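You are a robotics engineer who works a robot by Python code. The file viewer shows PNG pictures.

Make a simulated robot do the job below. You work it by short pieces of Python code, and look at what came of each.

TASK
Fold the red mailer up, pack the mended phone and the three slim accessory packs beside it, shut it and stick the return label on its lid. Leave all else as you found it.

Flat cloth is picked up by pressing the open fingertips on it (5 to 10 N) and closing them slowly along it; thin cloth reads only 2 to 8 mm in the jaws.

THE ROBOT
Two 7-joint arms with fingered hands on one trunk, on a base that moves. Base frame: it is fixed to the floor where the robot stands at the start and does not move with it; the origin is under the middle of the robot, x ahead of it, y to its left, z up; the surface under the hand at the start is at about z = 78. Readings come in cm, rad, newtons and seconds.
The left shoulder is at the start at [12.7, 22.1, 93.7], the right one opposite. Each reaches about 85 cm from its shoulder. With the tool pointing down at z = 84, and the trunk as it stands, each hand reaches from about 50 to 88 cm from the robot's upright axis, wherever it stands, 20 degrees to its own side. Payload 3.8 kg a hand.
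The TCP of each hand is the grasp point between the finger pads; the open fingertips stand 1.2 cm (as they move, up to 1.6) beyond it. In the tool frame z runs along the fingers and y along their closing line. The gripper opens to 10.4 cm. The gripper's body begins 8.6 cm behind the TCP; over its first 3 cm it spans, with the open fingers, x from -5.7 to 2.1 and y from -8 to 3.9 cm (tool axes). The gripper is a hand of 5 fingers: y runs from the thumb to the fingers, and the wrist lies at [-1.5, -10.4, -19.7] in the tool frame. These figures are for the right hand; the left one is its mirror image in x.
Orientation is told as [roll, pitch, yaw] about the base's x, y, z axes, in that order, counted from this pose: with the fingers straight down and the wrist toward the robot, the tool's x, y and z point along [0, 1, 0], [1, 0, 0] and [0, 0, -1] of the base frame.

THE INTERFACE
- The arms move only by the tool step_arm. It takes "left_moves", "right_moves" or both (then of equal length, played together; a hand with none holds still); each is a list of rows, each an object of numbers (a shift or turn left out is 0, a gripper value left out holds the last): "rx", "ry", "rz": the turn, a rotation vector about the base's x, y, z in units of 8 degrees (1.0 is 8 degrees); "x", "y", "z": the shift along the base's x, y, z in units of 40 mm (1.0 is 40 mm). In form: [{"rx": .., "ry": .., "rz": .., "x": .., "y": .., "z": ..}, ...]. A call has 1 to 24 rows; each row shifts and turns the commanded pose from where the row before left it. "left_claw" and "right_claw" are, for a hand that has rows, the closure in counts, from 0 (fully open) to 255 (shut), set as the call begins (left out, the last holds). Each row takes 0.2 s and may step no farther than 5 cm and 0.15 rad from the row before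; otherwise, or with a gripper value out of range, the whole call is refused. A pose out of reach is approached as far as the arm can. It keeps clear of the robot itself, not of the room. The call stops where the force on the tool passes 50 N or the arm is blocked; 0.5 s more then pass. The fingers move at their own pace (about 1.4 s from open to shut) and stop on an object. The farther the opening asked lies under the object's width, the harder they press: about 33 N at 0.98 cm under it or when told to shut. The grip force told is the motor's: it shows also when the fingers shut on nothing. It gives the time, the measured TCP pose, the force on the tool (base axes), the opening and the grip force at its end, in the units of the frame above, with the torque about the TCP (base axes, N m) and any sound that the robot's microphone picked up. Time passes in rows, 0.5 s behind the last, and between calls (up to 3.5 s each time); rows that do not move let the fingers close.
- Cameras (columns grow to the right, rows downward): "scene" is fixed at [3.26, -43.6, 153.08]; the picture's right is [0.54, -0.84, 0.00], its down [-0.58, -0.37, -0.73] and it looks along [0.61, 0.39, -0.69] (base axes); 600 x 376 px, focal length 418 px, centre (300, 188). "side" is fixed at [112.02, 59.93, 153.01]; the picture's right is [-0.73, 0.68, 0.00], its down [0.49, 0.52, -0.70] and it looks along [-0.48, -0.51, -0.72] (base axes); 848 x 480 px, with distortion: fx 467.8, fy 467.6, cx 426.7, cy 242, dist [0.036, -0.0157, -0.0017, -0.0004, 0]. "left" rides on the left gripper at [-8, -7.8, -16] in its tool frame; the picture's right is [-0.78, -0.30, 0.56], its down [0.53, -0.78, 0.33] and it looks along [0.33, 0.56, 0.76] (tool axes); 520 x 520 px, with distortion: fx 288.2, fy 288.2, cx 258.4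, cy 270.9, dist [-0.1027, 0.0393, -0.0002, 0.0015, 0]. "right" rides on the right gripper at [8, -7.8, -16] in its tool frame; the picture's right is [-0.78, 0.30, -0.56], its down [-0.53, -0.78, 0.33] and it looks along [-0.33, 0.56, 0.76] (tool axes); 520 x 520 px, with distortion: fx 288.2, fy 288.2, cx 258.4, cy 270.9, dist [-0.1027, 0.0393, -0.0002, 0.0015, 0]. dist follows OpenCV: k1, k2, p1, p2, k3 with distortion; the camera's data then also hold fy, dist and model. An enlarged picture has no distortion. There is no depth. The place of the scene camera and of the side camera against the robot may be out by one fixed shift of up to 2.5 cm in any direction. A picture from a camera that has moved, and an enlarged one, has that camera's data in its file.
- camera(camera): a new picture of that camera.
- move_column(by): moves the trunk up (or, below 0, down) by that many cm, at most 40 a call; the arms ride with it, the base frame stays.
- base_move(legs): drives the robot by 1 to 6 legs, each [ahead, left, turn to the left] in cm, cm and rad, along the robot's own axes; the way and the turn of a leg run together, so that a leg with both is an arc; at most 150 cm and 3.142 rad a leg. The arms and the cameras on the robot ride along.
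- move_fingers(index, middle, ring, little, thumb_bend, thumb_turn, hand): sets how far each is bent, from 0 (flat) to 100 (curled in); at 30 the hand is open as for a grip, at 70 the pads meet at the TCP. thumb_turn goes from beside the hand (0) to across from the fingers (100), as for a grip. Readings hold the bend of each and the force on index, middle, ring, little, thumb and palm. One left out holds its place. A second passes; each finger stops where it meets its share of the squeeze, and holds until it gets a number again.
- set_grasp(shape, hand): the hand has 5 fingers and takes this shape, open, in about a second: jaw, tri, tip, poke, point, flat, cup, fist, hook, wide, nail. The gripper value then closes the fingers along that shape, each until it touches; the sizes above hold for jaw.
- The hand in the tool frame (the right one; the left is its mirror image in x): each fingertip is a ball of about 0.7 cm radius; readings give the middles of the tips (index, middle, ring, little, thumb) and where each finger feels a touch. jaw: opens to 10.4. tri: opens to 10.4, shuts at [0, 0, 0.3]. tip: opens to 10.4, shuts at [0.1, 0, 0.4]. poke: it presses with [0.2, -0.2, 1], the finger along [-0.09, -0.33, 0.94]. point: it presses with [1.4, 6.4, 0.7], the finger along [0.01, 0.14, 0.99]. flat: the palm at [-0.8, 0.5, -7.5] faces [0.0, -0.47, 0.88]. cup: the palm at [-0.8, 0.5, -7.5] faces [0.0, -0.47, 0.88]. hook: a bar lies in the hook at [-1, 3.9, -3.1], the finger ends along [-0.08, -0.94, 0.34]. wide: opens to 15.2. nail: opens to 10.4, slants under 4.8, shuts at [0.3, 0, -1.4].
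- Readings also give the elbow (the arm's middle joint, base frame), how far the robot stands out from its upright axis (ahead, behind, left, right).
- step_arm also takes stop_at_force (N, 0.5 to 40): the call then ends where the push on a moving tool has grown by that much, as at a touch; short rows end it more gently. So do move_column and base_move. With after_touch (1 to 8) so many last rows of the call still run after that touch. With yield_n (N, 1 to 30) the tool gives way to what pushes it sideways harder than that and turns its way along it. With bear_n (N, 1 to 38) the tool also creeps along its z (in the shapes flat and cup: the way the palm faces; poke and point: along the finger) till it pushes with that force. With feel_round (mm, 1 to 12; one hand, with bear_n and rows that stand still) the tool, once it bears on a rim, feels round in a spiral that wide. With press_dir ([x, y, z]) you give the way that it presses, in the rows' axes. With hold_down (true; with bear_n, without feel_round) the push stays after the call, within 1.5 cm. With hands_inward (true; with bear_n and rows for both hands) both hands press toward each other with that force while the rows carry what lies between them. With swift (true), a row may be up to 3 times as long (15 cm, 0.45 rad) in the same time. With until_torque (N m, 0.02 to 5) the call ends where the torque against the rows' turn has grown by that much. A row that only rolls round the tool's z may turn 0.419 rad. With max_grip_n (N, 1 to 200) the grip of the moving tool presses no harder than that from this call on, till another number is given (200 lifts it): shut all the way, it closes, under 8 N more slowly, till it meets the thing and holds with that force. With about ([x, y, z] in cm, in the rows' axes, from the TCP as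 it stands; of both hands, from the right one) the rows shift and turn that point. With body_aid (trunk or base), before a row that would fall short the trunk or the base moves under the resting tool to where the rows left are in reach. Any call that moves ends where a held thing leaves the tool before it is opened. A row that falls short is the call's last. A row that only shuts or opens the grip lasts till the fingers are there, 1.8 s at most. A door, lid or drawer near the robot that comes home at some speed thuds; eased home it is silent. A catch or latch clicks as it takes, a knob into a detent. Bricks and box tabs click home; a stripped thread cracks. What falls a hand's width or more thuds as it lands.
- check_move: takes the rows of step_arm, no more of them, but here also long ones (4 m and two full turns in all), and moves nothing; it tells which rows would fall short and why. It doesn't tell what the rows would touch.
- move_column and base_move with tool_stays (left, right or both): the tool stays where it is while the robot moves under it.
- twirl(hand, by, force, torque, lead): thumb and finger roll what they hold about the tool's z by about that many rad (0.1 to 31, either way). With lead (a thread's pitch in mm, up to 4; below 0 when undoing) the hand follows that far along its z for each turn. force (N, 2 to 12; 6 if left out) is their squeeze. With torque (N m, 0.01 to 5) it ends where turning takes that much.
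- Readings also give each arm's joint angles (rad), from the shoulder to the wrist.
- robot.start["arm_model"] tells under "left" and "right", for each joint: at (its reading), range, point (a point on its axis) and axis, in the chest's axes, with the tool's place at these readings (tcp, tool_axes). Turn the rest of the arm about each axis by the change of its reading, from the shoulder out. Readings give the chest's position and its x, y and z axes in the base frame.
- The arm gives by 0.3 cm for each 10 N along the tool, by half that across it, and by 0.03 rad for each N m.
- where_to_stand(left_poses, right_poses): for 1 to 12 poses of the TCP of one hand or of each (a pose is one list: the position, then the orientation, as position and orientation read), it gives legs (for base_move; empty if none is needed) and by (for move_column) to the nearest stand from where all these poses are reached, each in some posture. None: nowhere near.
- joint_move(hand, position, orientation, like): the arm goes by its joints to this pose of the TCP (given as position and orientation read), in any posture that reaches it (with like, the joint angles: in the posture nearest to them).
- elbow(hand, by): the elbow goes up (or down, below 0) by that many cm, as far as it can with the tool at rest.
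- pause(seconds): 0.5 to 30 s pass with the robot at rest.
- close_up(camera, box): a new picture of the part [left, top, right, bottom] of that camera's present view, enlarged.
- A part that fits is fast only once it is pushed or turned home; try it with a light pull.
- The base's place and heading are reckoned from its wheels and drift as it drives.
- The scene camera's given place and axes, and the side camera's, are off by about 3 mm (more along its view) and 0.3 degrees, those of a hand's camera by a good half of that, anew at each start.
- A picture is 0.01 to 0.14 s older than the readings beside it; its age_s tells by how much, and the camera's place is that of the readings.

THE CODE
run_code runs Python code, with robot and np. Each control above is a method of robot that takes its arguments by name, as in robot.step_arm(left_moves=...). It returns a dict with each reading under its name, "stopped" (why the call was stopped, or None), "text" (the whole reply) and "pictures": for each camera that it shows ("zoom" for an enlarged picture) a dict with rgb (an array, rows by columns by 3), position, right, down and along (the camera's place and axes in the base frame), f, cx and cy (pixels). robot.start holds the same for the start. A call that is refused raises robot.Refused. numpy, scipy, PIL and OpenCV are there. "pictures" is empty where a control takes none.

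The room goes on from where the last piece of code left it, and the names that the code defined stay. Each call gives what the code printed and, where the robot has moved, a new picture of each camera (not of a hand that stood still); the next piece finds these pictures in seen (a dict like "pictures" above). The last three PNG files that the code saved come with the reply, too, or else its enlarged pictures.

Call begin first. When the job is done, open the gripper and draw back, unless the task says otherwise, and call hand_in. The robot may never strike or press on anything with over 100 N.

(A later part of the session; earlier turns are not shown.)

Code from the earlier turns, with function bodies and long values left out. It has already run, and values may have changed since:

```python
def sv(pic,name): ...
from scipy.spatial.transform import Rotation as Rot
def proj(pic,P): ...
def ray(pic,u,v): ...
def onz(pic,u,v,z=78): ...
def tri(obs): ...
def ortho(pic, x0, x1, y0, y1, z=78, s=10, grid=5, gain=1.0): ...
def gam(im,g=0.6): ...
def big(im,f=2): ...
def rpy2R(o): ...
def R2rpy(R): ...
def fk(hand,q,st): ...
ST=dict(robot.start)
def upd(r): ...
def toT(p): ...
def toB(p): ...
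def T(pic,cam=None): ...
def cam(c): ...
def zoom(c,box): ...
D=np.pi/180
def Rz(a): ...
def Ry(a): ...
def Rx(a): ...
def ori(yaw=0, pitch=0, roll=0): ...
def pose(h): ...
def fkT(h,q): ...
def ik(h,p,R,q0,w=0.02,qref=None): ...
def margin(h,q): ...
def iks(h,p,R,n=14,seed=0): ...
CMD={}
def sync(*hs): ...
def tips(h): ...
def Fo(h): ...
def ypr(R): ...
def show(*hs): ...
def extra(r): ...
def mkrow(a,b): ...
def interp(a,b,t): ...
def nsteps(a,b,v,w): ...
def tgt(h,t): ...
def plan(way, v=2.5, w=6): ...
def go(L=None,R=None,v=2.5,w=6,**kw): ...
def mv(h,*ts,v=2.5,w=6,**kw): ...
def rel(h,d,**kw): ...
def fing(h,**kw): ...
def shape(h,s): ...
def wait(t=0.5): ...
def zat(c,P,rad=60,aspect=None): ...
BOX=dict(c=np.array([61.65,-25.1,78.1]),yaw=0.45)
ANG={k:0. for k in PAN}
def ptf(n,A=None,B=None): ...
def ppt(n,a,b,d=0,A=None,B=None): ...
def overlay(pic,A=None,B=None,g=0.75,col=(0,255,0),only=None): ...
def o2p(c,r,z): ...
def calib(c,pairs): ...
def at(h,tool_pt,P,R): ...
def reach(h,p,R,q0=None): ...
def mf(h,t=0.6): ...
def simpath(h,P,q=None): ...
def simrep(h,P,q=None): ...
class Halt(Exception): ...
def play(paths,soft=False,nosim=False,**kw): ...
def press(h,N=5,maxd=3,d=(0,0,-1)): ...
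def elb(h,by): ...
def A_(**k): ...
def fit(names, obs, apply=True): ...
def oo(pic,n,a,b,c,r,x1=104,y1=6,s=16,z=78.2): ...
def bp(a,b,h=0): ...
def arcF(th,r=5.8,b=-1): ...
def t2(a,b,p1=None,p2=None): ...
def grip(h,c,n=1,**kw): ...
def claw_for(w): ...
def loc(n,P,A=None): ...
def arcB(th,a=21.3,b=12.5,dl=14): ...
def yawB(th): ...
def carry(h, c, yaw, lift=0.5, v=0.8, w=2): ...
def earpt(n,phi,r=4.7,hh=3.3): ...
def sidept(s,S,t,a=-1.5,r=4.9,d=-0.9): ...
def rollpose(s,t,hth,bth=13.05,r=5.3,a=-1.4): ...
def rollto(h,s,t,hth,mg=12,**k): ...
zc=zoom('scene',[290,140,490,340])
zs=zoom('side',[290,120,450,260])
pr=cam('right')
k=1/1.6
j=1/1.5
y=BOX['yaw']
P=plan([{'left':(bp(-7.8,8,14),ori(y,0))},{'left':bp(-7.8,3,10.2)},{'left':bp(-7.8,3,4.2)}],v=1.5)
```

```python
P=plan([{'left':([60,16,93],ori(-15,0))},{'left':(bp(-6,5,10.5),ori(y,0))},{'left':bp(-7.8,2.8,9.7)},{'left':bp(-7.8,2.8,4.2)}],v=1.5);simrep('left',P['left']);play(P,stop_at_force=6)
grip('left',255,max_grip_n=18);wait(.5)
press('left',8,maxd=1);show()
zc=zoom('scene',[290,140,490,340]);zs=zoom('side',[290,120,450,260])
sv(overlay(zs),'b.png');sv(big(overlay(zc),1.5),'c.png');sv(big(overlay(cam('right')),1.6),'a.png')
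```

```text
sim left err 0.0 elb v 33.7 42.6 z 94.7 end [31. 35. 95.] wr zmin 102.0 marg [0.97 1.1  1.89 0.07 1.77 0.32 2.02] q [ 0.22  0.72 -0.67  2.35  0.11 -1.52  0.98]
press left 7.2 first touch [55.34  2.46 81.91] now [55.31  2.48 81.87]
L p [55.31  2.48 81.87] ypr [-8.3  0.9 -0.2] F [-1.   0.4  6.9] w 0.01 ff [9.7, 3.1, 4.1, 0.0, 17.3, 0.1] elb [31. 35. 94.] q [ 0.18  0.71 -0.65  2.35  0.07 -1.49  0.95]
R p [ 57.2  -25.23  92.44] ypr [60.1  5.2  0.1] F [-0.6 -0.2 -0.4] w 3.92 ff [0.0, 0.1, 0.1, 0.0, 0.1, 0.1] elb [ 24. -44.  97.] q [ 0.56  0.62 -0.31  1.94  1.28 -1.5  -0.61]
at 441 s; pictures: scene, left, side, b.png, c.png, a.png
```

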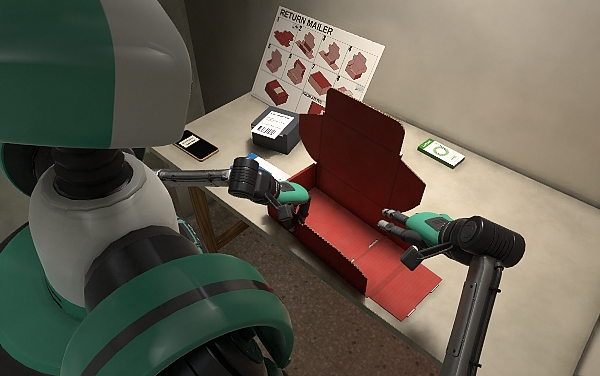

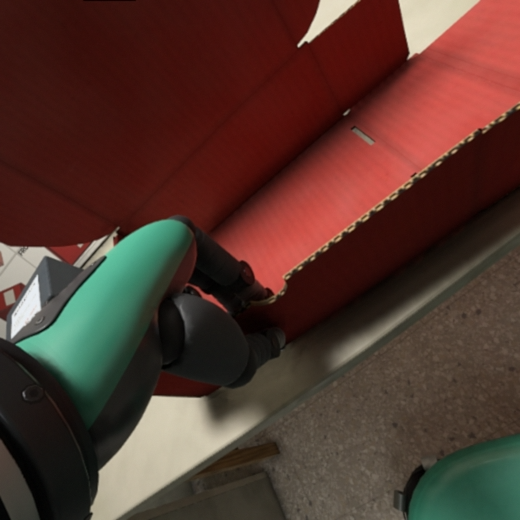

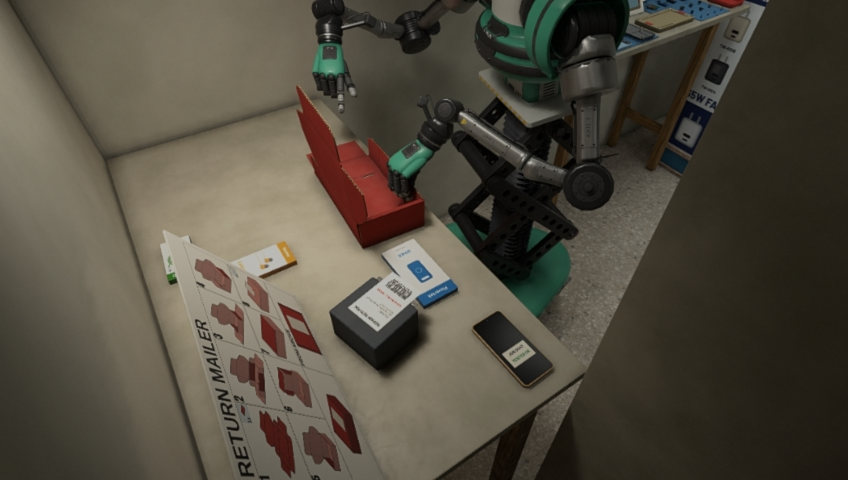

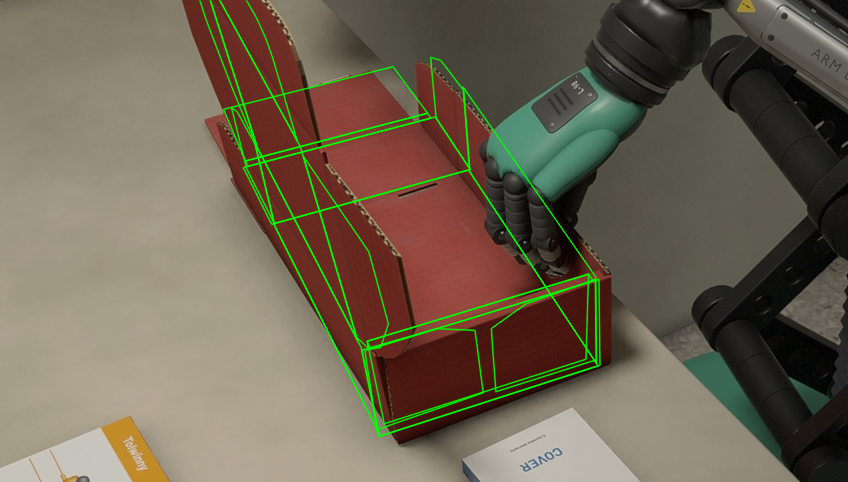

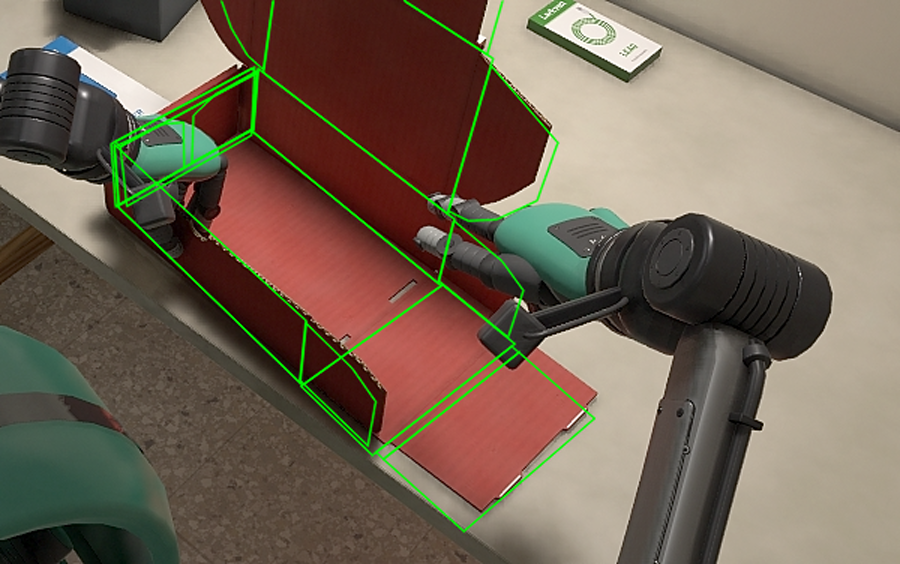

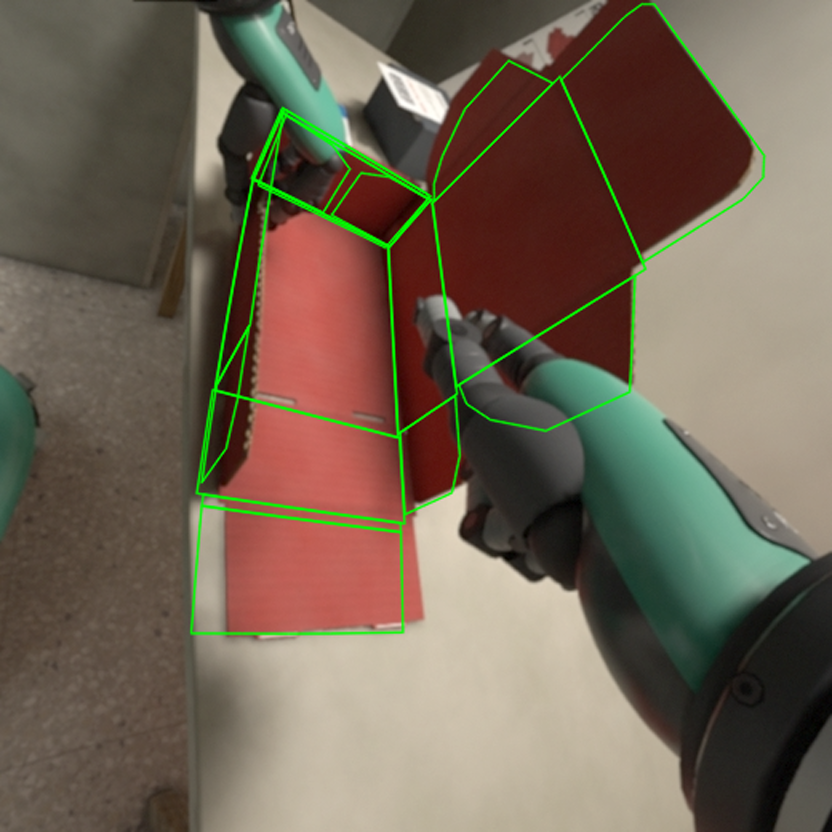

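```python
pr=cam('right')
fit(['u','v','yaw','F'],[(zc,'IR',7.25,-28.05,597*j,399*j),(zc,'IR',-7.25,-28.05,483*j,511*j),(zc,'eFR',-13.8,-19.15,384*j,390*j),(pr,'IR',-7.25,-28.05,227*k,633*k),(pr,'IR',7.25,-28.05,424*k,620*k),(zs,'F',-15.55,11.85,608,269),(zs,'SL',-7.95,12.1,611,363),(zs,'SL',7.95,12.1,399,443),(zs,'IR',7.25,-28.05,205,118)])
rel('left',[0,0,0.25],v=.3)
carry('left',[63,-1.8],-15,lift=0.5)
press('left',8,maxd=1)
zc=zoom('scene',[290,140,490,340]);zs=zoom('side',[290,120,450,260]);pr=cam('right')
sv(overlay(zs),'b.png');sv(big(overlay(zc),1.5),'c.png');sv(big(overlay(pr),1.6),'a.png')
IDXR=np.array(ST['right_fingertips'][0])
y=BOX['yaw'];Re=ori(y+90,3)
P=plan([{'right':at('right',IDXR,bp(-10.5,-21,12),Re)},{'right':at('right',IDXR,bp(-10.5,-18,5),Re)}]+[{'right':at('right',IDXR,earpt('eFR',t),Re)} for t in range(0,129,16)]+[{'right':at('right',IDXR,bp(*x),Re)} for x in((-3,-21.5,6),(9.6,-21.5,5))]+[{'right':at('right',IDXR,earpt('eBR',t),Re)} for t in range(0,129,16)],v=2)
simrep('right',P['right'])
```

```text
{'u': 62.56, 'v': -0.76, 'yaw': -3.91, 'F': 88.38} res [0.27 0.28 0.26 0.16 0.28 0.14 0.22 0.22 0.28]
press left 8.2 first touch [56.44  2.78 81.94] now [56.29  2.88 81.82]
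sim right err 0.03 elb v -46.9 -37.8 z 93.0 end [ 29. -38.  95.] wr zmin 97.6 marg [1.28 0.78 2.05 0.39 1.39 0.48 1.6 ] q [ 0.67  0.38 -0.52  1.39  1.19 -1.41 -1.11]
at 449 s; pictures: scene, left, side, b.png, c.png, a.png
```

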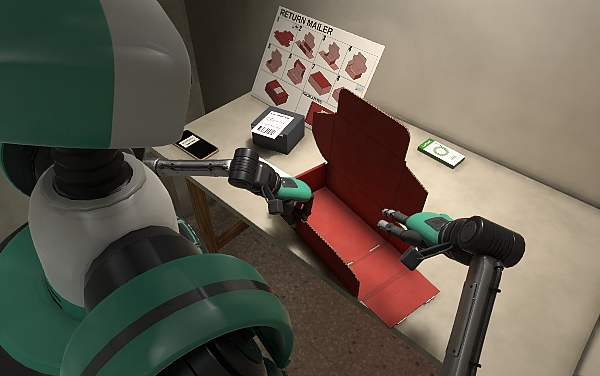

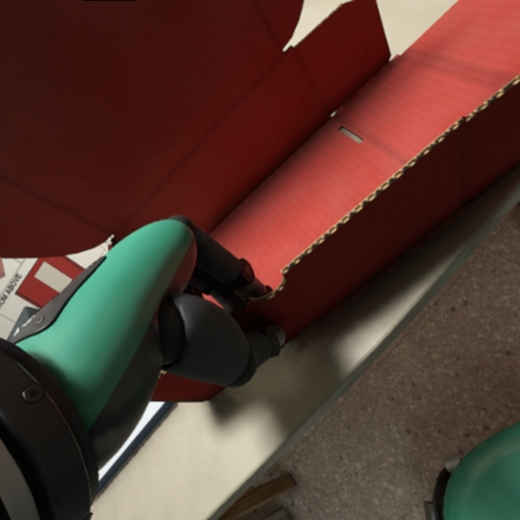

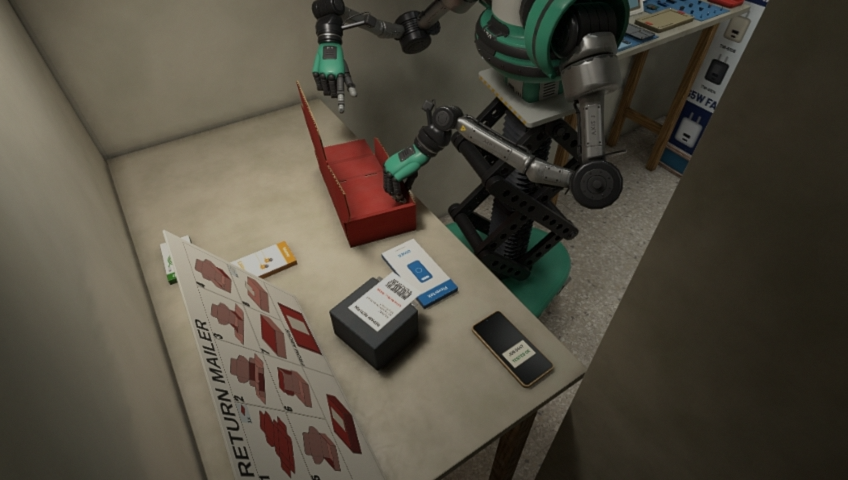

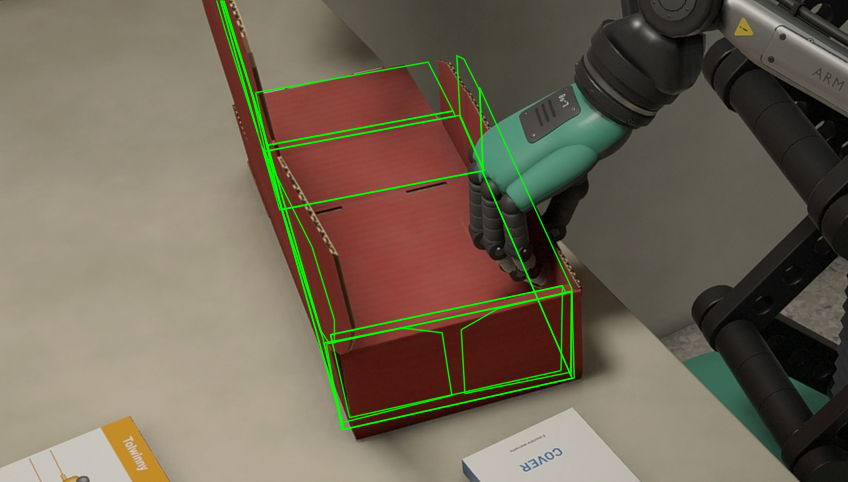

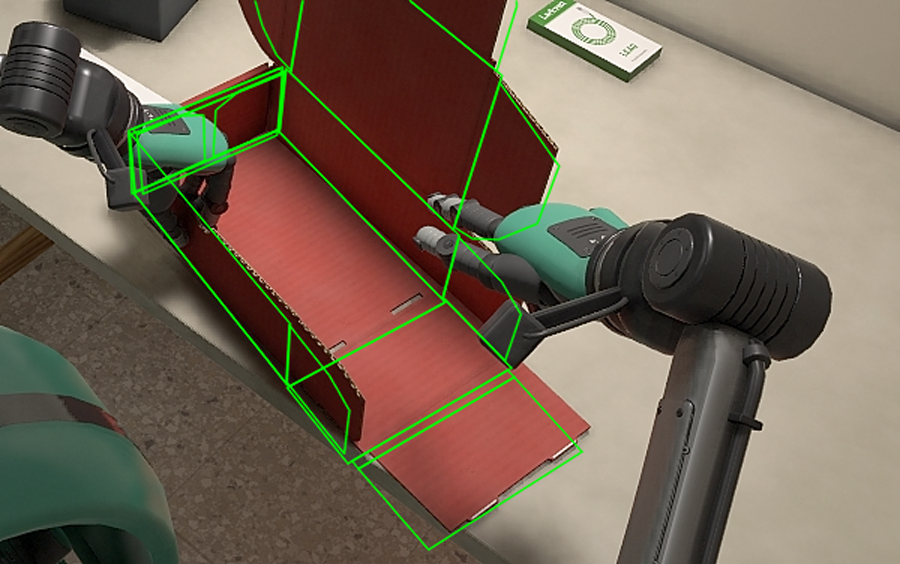

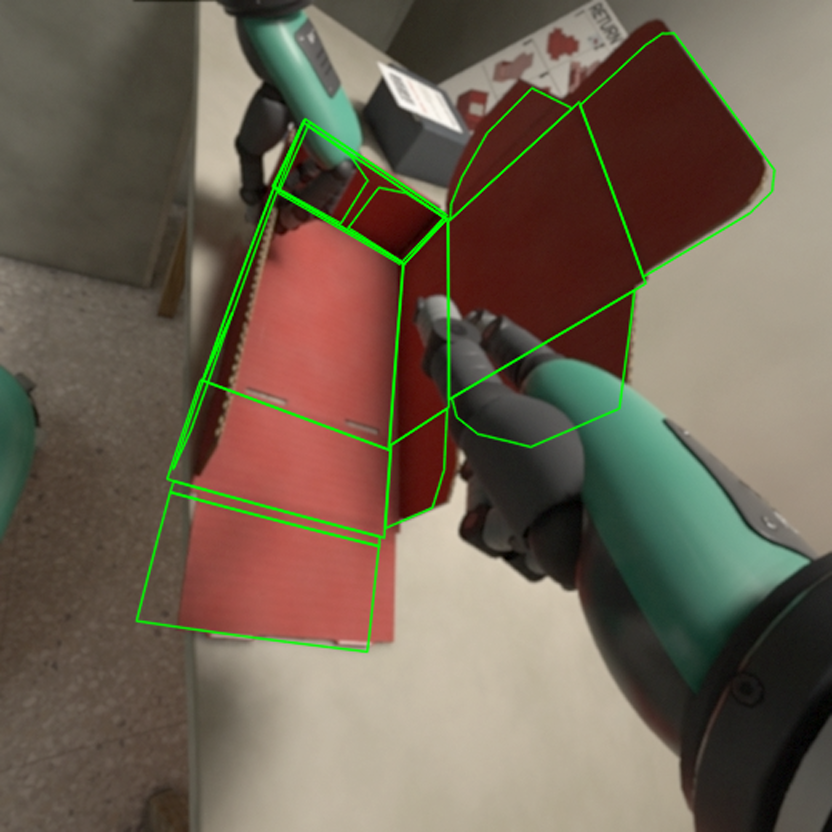

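```python
fit(['u','v','yaw','F'],[(zc,'IR',7.25,-28.05,590*j,427*j),(zc,'IR',-7.25,-28.05,450*j,533*j),(zc,'eFR',-13.8,-19.15,363*j,403*j),(pr,'IR',-7.25,-28.05,179*k,627*k),(pr,'IR',7.25,-28.05,394*k,641*k),(zs,'F',-15.55,11.85,579,284),(zs,'SL',-7.95,12.1,582,377),(zs,'SL',7.95,12.1,357,438),(zs,'IR',-7.25,-28.05,408,67)])
elb('right',-2.5)
y=BOX['yaw'];Re=ori(y+88,3)
P=plan([{'right':at('right',IDXR,bp(-10.5,-19,13),Re)},{'right':at('right',IDXR,bp(-10.5,-17.5,5),Re)},{'right':at('right',IDXR,earpt('eFR',-12),Re)}],v=2)
simrep('right',P['right']);play(P,stop_at_force=6);show('right')
mv('right',*[at('right',IDXR,earpt('eFR',t),Re) for t in np.arange(0,89,8)],v=1,stop_at_force=7)
r=wait(0.6);print(toT(r['left_mean force']),toT(r['right_mean force']))
A=A_(eFR=88)
zc=zoom('scene',[290,180,450,340]);pr=cam('right');pl=cam('left')
sv(big(overlay(pl,A),1.6),'b.png');sv(big(overlay(zc,A),1.5),'c.png');sv(big(overlay(pr,A),1.6),'a.png')
```

```text
{'u': 63.27, 'v': -1.37, 'yaw': -11.19, 'F': 87.8} res [0.1  0.05 0.18 0.26 0.23 0.16 0.17 0.18 0.32]
elbow right [ 24.53 -40.45  94.  ] [ 0.51  0.47 -0.19  1.94  1.16 -1.64 -0.66]
sim right err 0.03 elb v -42.5 -39.9 z 91.8 end [ 16. -40.  92.] wr zmin 97.5 marg [1.32 0.9  2.35 0.45 1.52 0.3  1.88] q [ 0.19  0.52 -0.22  1.9   1.18 -1.53 -1.12]
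R p [ 49.7  -25.21  79.  ] ypr [76.9  3.5  0.1] F [0.1 0.  0.1] w 3.9 ff [0.2, 0.0, 0.0, 0.1, 0.0, 0.0] elb [ 16. -40.  92.] q [ 0.2   0.53 -0.21  1.9   1.2  -1.54 -1.11]
[1.26 1.14 7.33] [-0.17 -0.78 -0.34]
at 462 s; pictures: scene, right, side, b.png, c.png, a.png
```

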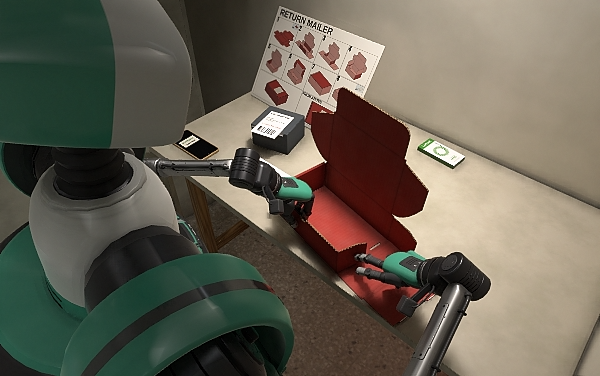

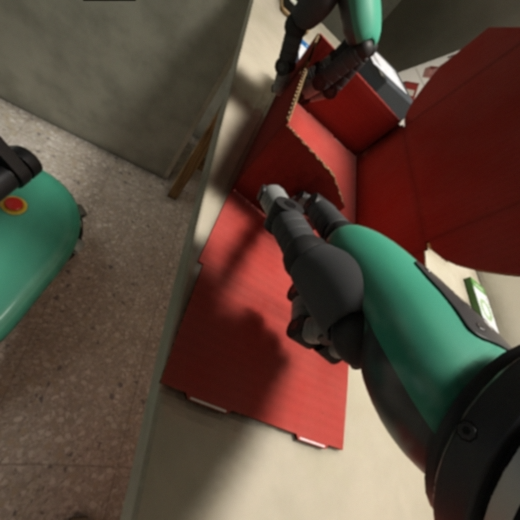

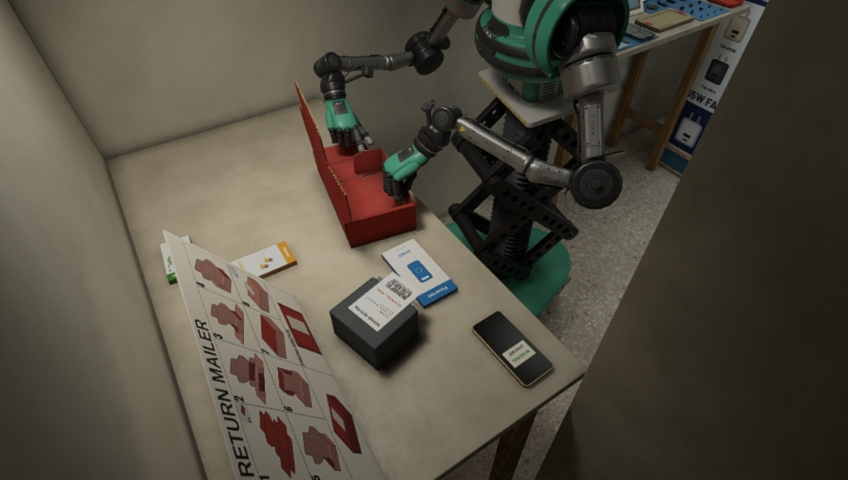

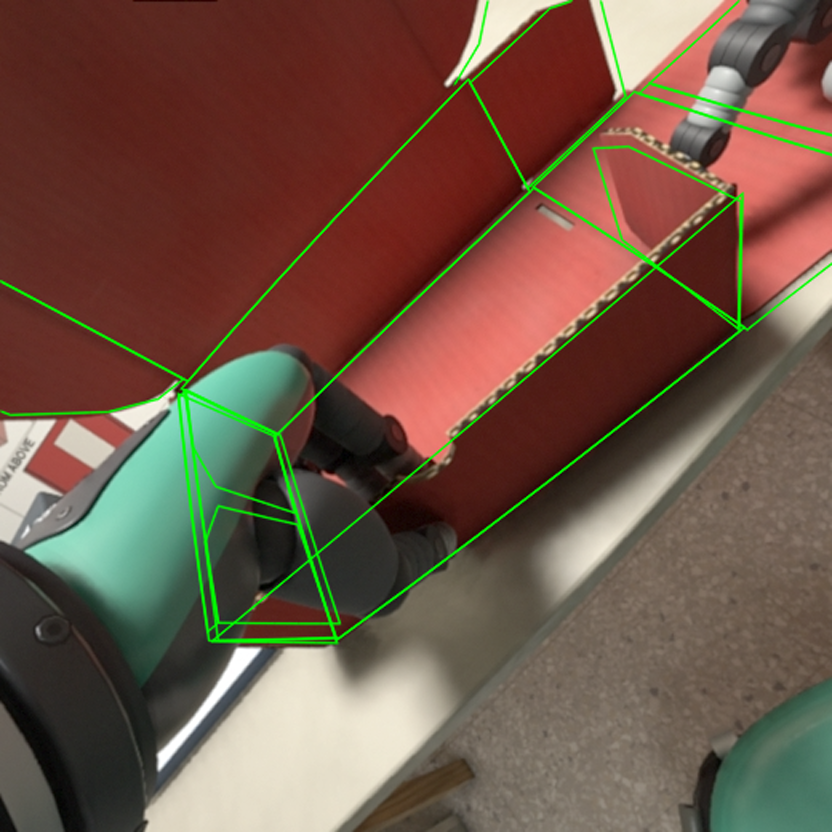

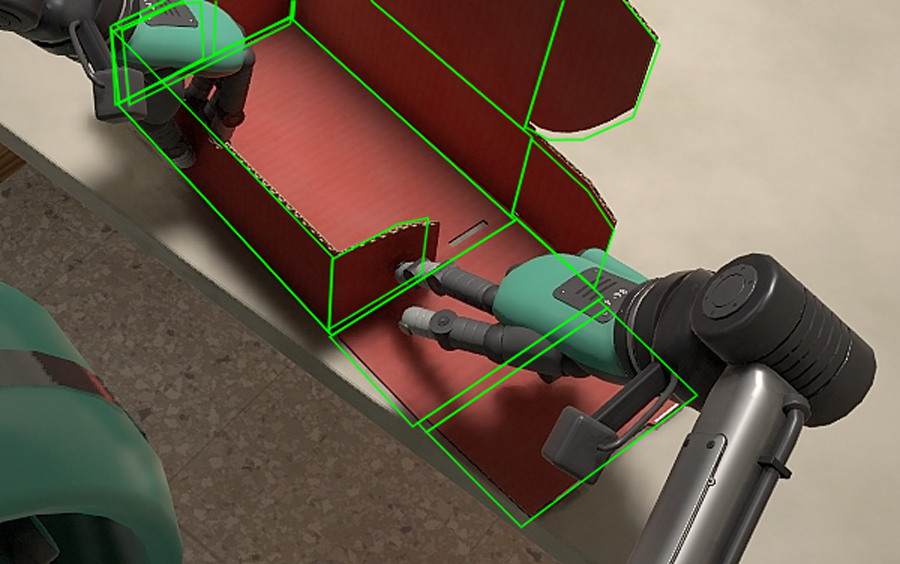

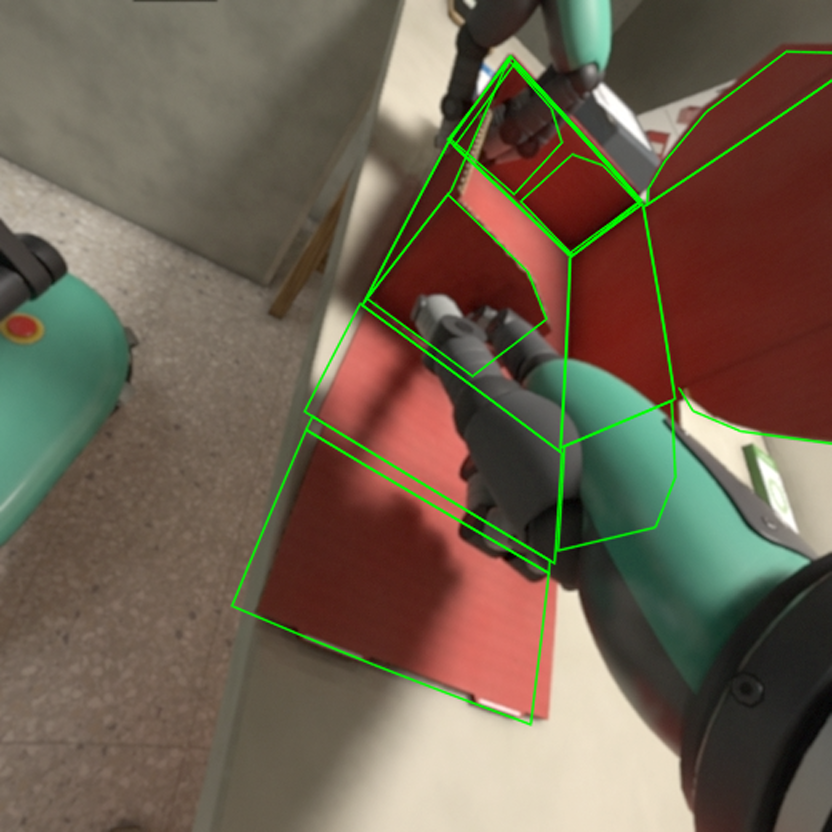

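```python
BOX['c']+=np.array([0.15,0.05,0]);BOX['yaw']+=0.4
mv('right',*[at('right',IDXR,earpt('eFR',t),Re) for t in (96,104,112,120,126,131)],v=1,stop_at_force=7)
r=wait(0.6);print(toT(r['left_mean force']),toT(r['right_mean force']))
mv('right',*[at('right',IDXR,earpt('eFR',t),Re) for t in (110,95,80)],at('right',IDXR,bp(-3,-21.8,6),Re),v=1.2)
ANG['eFR']=92
zc1=zoom('scene',[290,180,450,340])
mv('right',at('right',IDXR,bp(9.6,-21.8,5),Re),at('right',IDXR,earpt('eBR',-10),Re),v=1.5,stop_at_force=6);show('right')
mv('right',*[at('right',IDXR,earpt('eBR',t),Re) for t in np.arange(0,89,8)],v=1,stop_at_force=7)
r=wait(0.6);print(toT(r['left_mean force']),toT(r['right_mean force']))
A=A_(eBR=88)
zc=zoom('scene',[290,180,450,340]);pl=cam('left')
sv(big(overlay(zc1),1.5),'a.png');sv(big(overlay(pl,A),1.6),'b.png');sv(big(overlay(zc,A),1.5),'c.png')
```

```text
[0.3  0.   7.07] [ 0.2  -0.99 -0.22]
R p [ 68.98 -28.78  78.82] ypr [76.8  3.5  0.2] F [-0.8  0.1  0.4] w 3.87 ff [0.1, 0.0, 0.0, 0.0, 0.0, 0.1] elb [ 35. -36. 100.] q [ 0.93  0.26 -0.38  0.86  1.15 -1.51 -1.45]
[-0.37  1.11  5.26] [ 0.33 -0.85 -0.01]
at 480 s; pictures: scene, right, side, a.png, b.png, c.png
```

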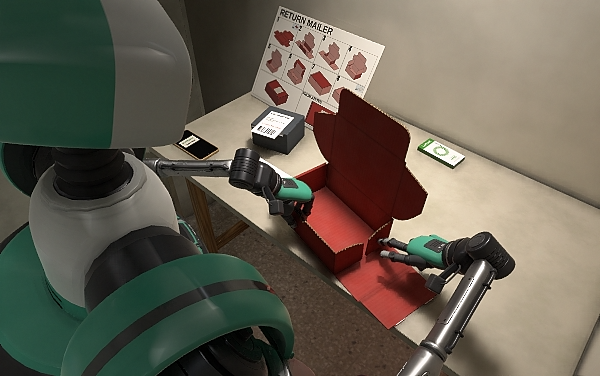

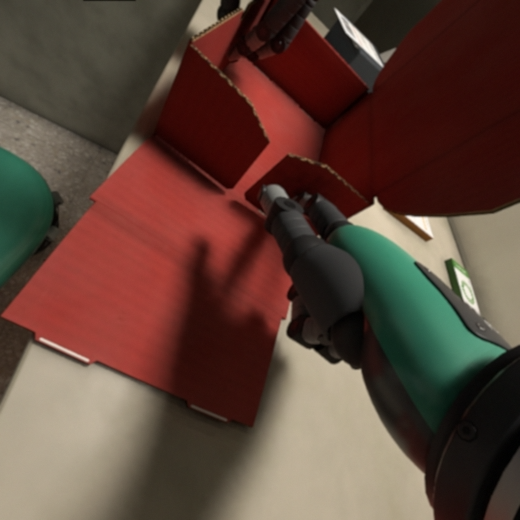

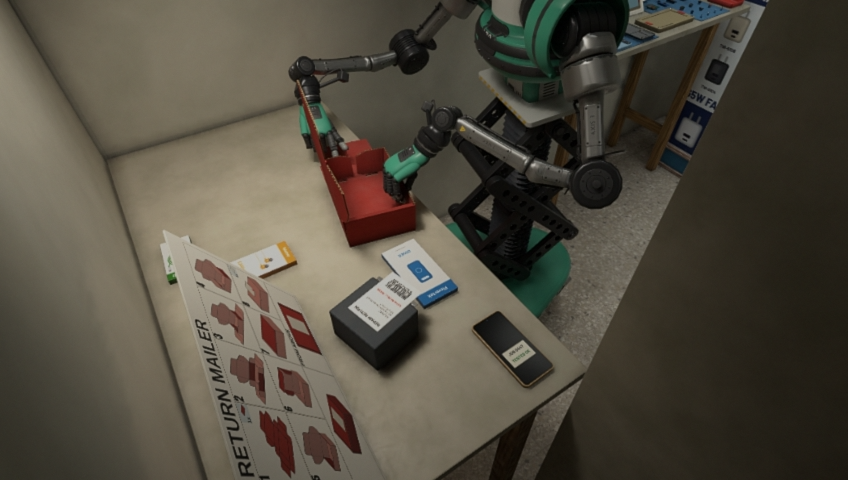

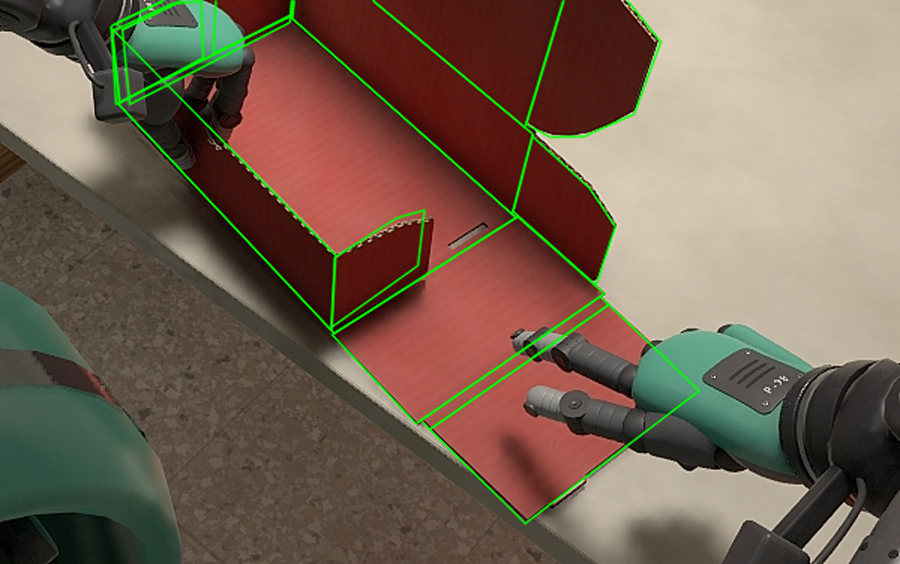

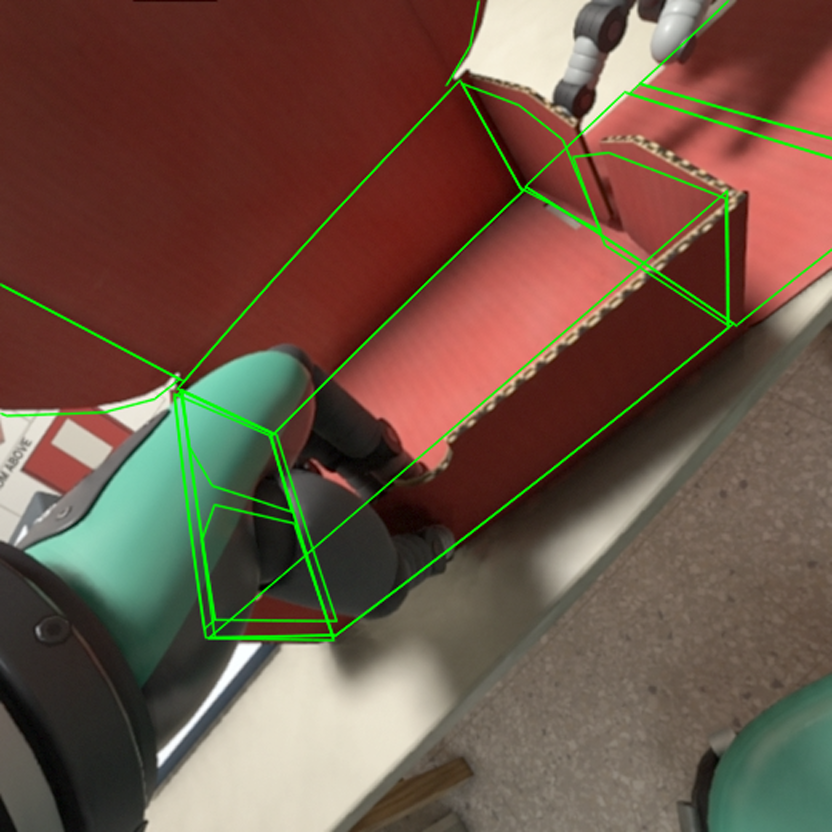

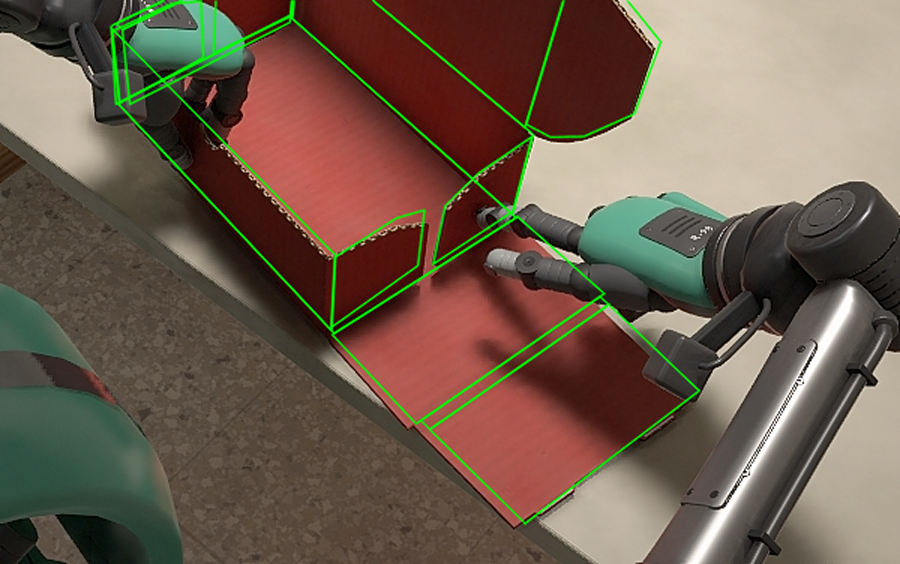

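```python
BOX['c']+=np.array([-0.2,-0.1,0]);BOX['yaw']-=0.6
mv('right',*[at('right',IDXR,earpt('eBR',t),Re) for t in (96,104,112,120,126,131)],v=1,stop_at_force=7)
r=wait(0.6);print(toT(r['left_mean force']),toT(r['right_mean force']))
mv('right',*[at('right',IDXR,earpt('eBR',t),Re) for t in (110,95,80)],at('right',IDXR,bp(2,-15,3.5),Re),at('right',IDXR,earpt('eFR',65),Re),v=1.2)
mv('right',*[at('right',IDXR,earpt('eFR',t),Re) for t in (80,96,104,112,120,126,132,137)],v=1,stop_at_force=7)
r=wait(0.6);print(toT(r['left_mean force']),toT(r['right_mean force']))
mv('right',*[at('right',IDXR,earpt('eFR',t),Re) for t in (110,95,80)],at('right',IDXR,bp(-3,-21,8),Re),v=1.2)
ANG.update(eBR=92,eFR=92)
zc=zoom('scene',[290,180,450,340]);pl=cam('left');zs=zoom('side',[290,120,450,260])
sv(overlay(zs),'a.png');sv(big(overlay(pl),1.6),'b.png');sv(big(overlay(zc),1.5),'c.png');show()
```

```text
[0.37 0.14 3.89] [-0.8  -0.75  0.14]
[0.22 2.93 4.78] [-0.08 -0.99  0.01]
L p [56.4   2.75 81.78] ypr [-19.2   0.7  -0.1] F [-0.6  0.3  3.2] w 0.02 ff [9.4, 2.4, 2.2, 0.0, 14.1, 0.0] elb [31. 36. 96.] q [ 0.2   0.79 -0.6   2.32  0.24 -1.34  0.79]
R p [ 55.2  -31.12  83.61] ypr [76.9  3.6  0.1] F [ 0.1 -0.4  0. ] w 3.88 ff [0.1, 0.1, 0.1, 0.0, 0.1, 0.0] elb [ 22. -42.  94.] q [ 0.45  0.55 -0.18  1.68  1.29 -1.66 -1.17]
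at 493 s; pictures: scene, right, side, a.png, b.png, c.png
```

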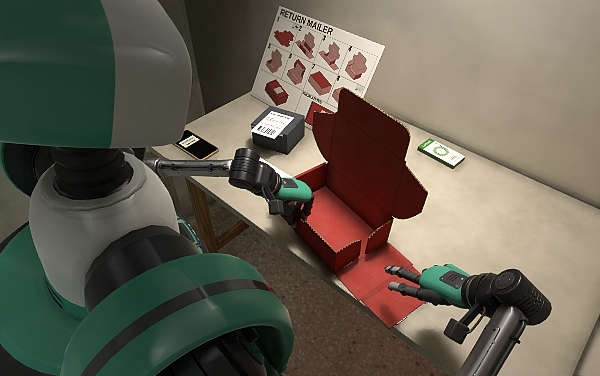

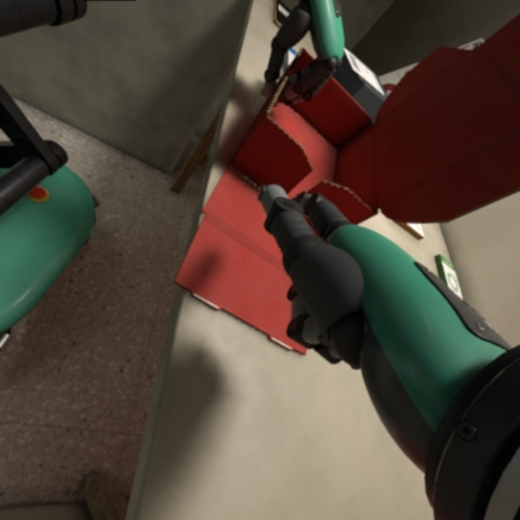

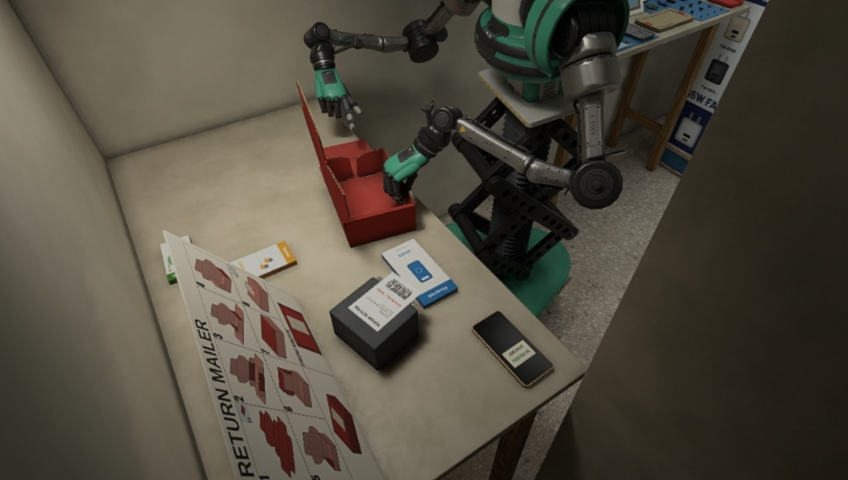

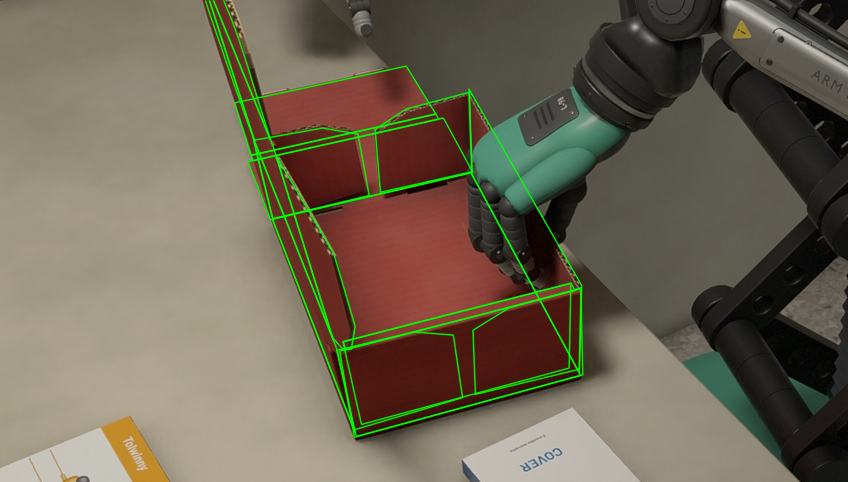

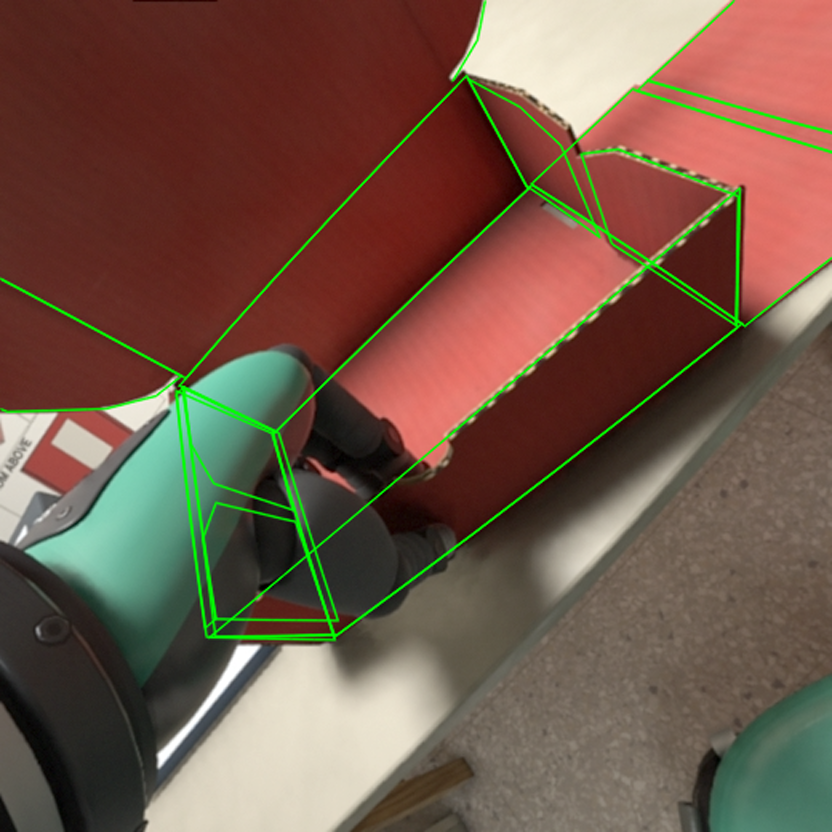

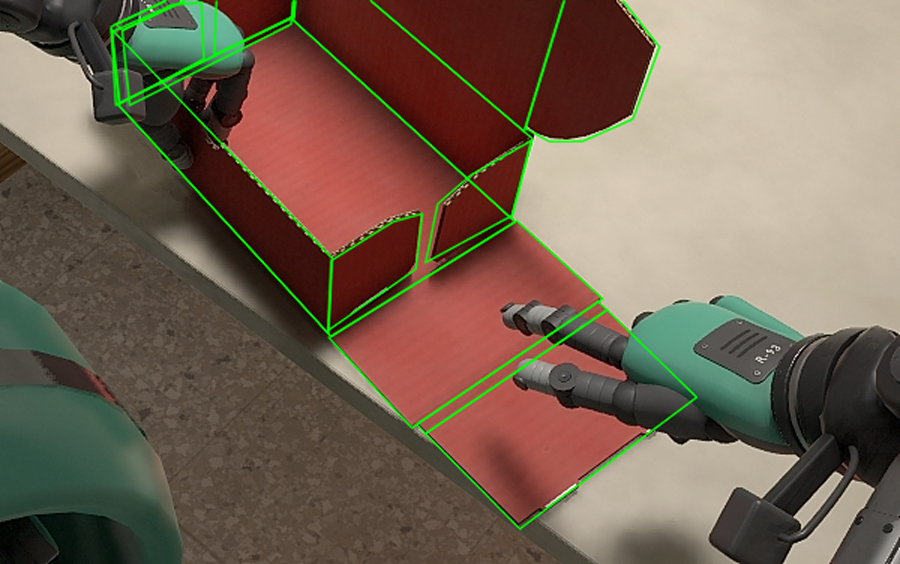

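```python
mv('right',at('right',IDXR,earpt('eBR',70),Re),*[at('right',IDXR,earpt('eBR',t),Re) for t in (85,100,112,120,126,131,135)],v=1.2,stop_at_force=7)
wait(0.5)
mv('right',*[at('right',IDXR,earpt('eBR',t),Re) for t in (110,95,80)],at('right',IDXR,bp(1,-20,7),Re),at('right',IDXR,bp(-4,-24,8),ori(60,8)),v=1.2)
shape('right','flat');wait(1.5);print(ST['right_fingertips']);MIDR=np.array(ST['right_fingertips'][1])
Rs=ori(44,13)
P=plan([{'right':at('right',MIDR,bp(-7.5,-30,6),Rs)},{'right':at('right',MIDR,bp(-7.5,-30,1),Rs)},{'right':at('right',MIDR,bp(-3.3,-24.4,1),Rs)}]+[{'right':at('right',MIDR,sidept(-1,S,12,a=-2.5),ori(yy,13))} for S,yy in((20,48),(40,58),(60,70),(90,78))],v=1.5)
simrep('right',P['right']);print(np.array([x[2] for x in simpath('right',P['right'])])[:,1].min())
zc=zoom('scene',[290,180,450,340]);sv(big(overlay(zc),1.5),'c.png');show()
```

```text
[[1.22, 9.62, -2.5], [-0.96, 10.67, -1.96], [-3.26, 9.85, -2.4], [-5.53, 7.48, -3.63], [4.09, 5.63, -4.65]]
sim right err 0.0 elb v -41.1 -34.7 z 90.8 end [ 23. -38.  92.] wr zmin 91.7 marg [0.76 0.77 2.16 0.36 1.52 0.4  1.8 ] q [ 0.44  0.4  -0.23  1.81  1.3  -1.61 -1.03]
-46.798868322445124
L p [56.55  2.86 81.69] ypr [-19.    0.6  -0.1] F [1.3 1.4 4. ] w 0.02 ff [10.7, 2.3, 2.2, 0.0, 15.0, 0.0] elb [31. 36. 96.] q [ 0.19  0.79 -0.6   2.32  0.24 -1.34  0.79]
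R p [ 50.97 -32.84  82.75] ypr [60.   8.2  0.1] F [ 0.1 -0.3  0.5] w 9.59 ff [0.1, 0.0, 0.1, 0.1, 0.1, 0.1] elb [ 14. -41.  93.] q [ 0.11  0.57  0.06  1.92  1.29 -1.49 -1.02]
at 507 s; pictures: scene, right, side, c.png
```

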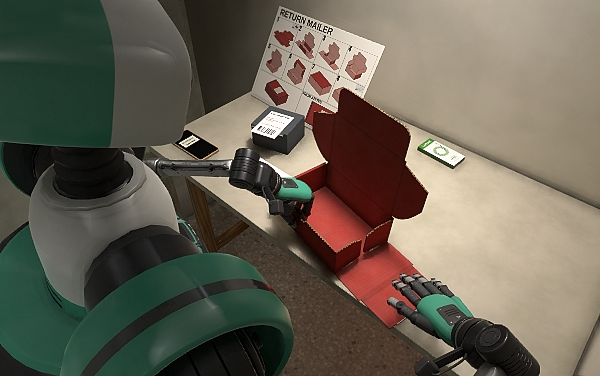

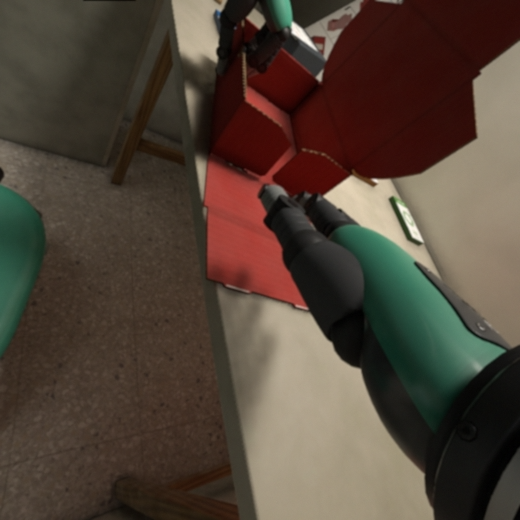

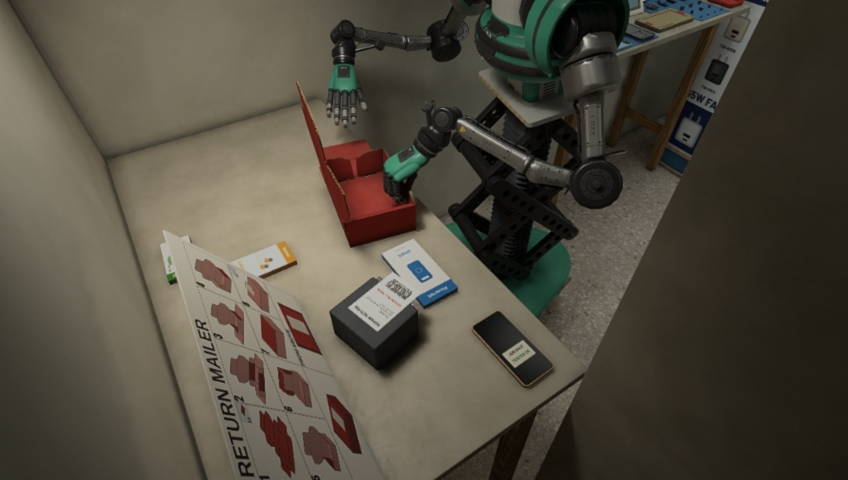

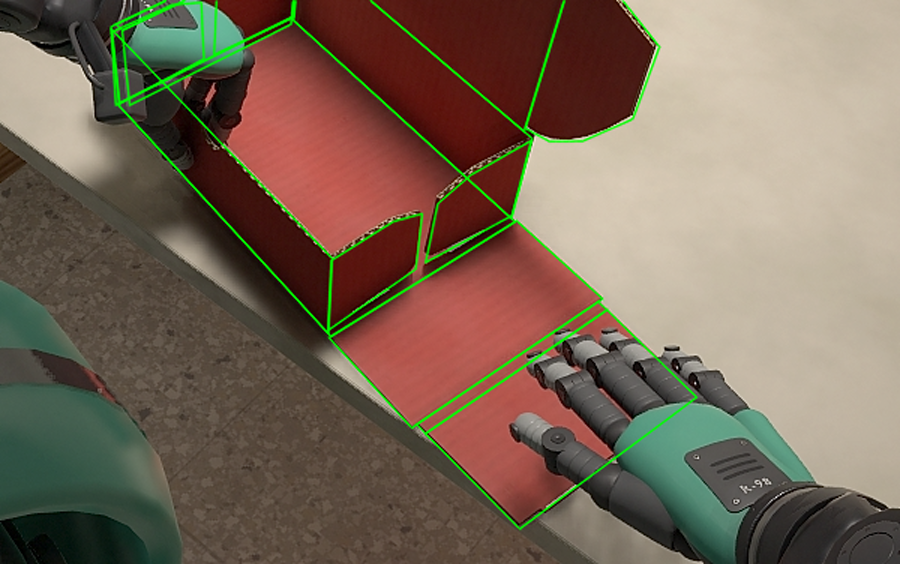

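```python
def about(P,pt,axis,deg):
    Q=Rot.from_rotvec(np.array(axis,float)*deg*D).as_matrix();return (np.array(pt)+Q@(P[0]-np.array(pt)),Q@P[1])
y=BOX['yaw'];by=Rz(y)@np.array([0,1,0.])
mv('right',at('right',MIDR,bp(-7.5,-30.3,6),Rs),at('right',MIDR,bp(-7.5,-30.3,1.0),Rs),v=1.2,stop_at_force=4)
PIN0=(pose('left')[0]+[0,0,0.1],CMD['left'][1])
mv('left',*[about(PIN0,bp(7.8,0,0),by,t) for t in (4,8,12,16)],v=0.6,w=2)
sv(zoom('scene',[290,150,490,370]),'a.png')
mv('right',at('right',MIDR,bp(-3.3,-24.2,0.95),Rs),v=0.8,stop_at_force=4)
sv(big(cam('right')['rgb'],1.5),'b.png');sv(zoom('scene',[290,150,490,370]),'c.png');show()
```

```text
L p [57.87  2.4  85.9 ] ypr [-19.4 -15.   -2.3] F [ 0.7 -0.4 -1.2] w 0.02 ff [9.8, 1.9, 2.4, 0.1, 14.1, 0.1] elb [37. 32. 96.] q [ 0.47  0.65 -0.55  2.18  0.6  -1.69  0.68]
R p [ 47.42 -30.82  75.15] ypr [44.  13.2 -0.1] F [-0.9 -0.3  0.3] w 9.59 ff [0.0, 0.2, 0.0, 0.0, 0.0, 0.0] elb [  6. -35.  91.] q [-0.23  0.36  0.17  2.01  1.13 -1.2  -1.06]
at 519 s; pictures: scene, right, left, side, a.png, b.png, c.png
```

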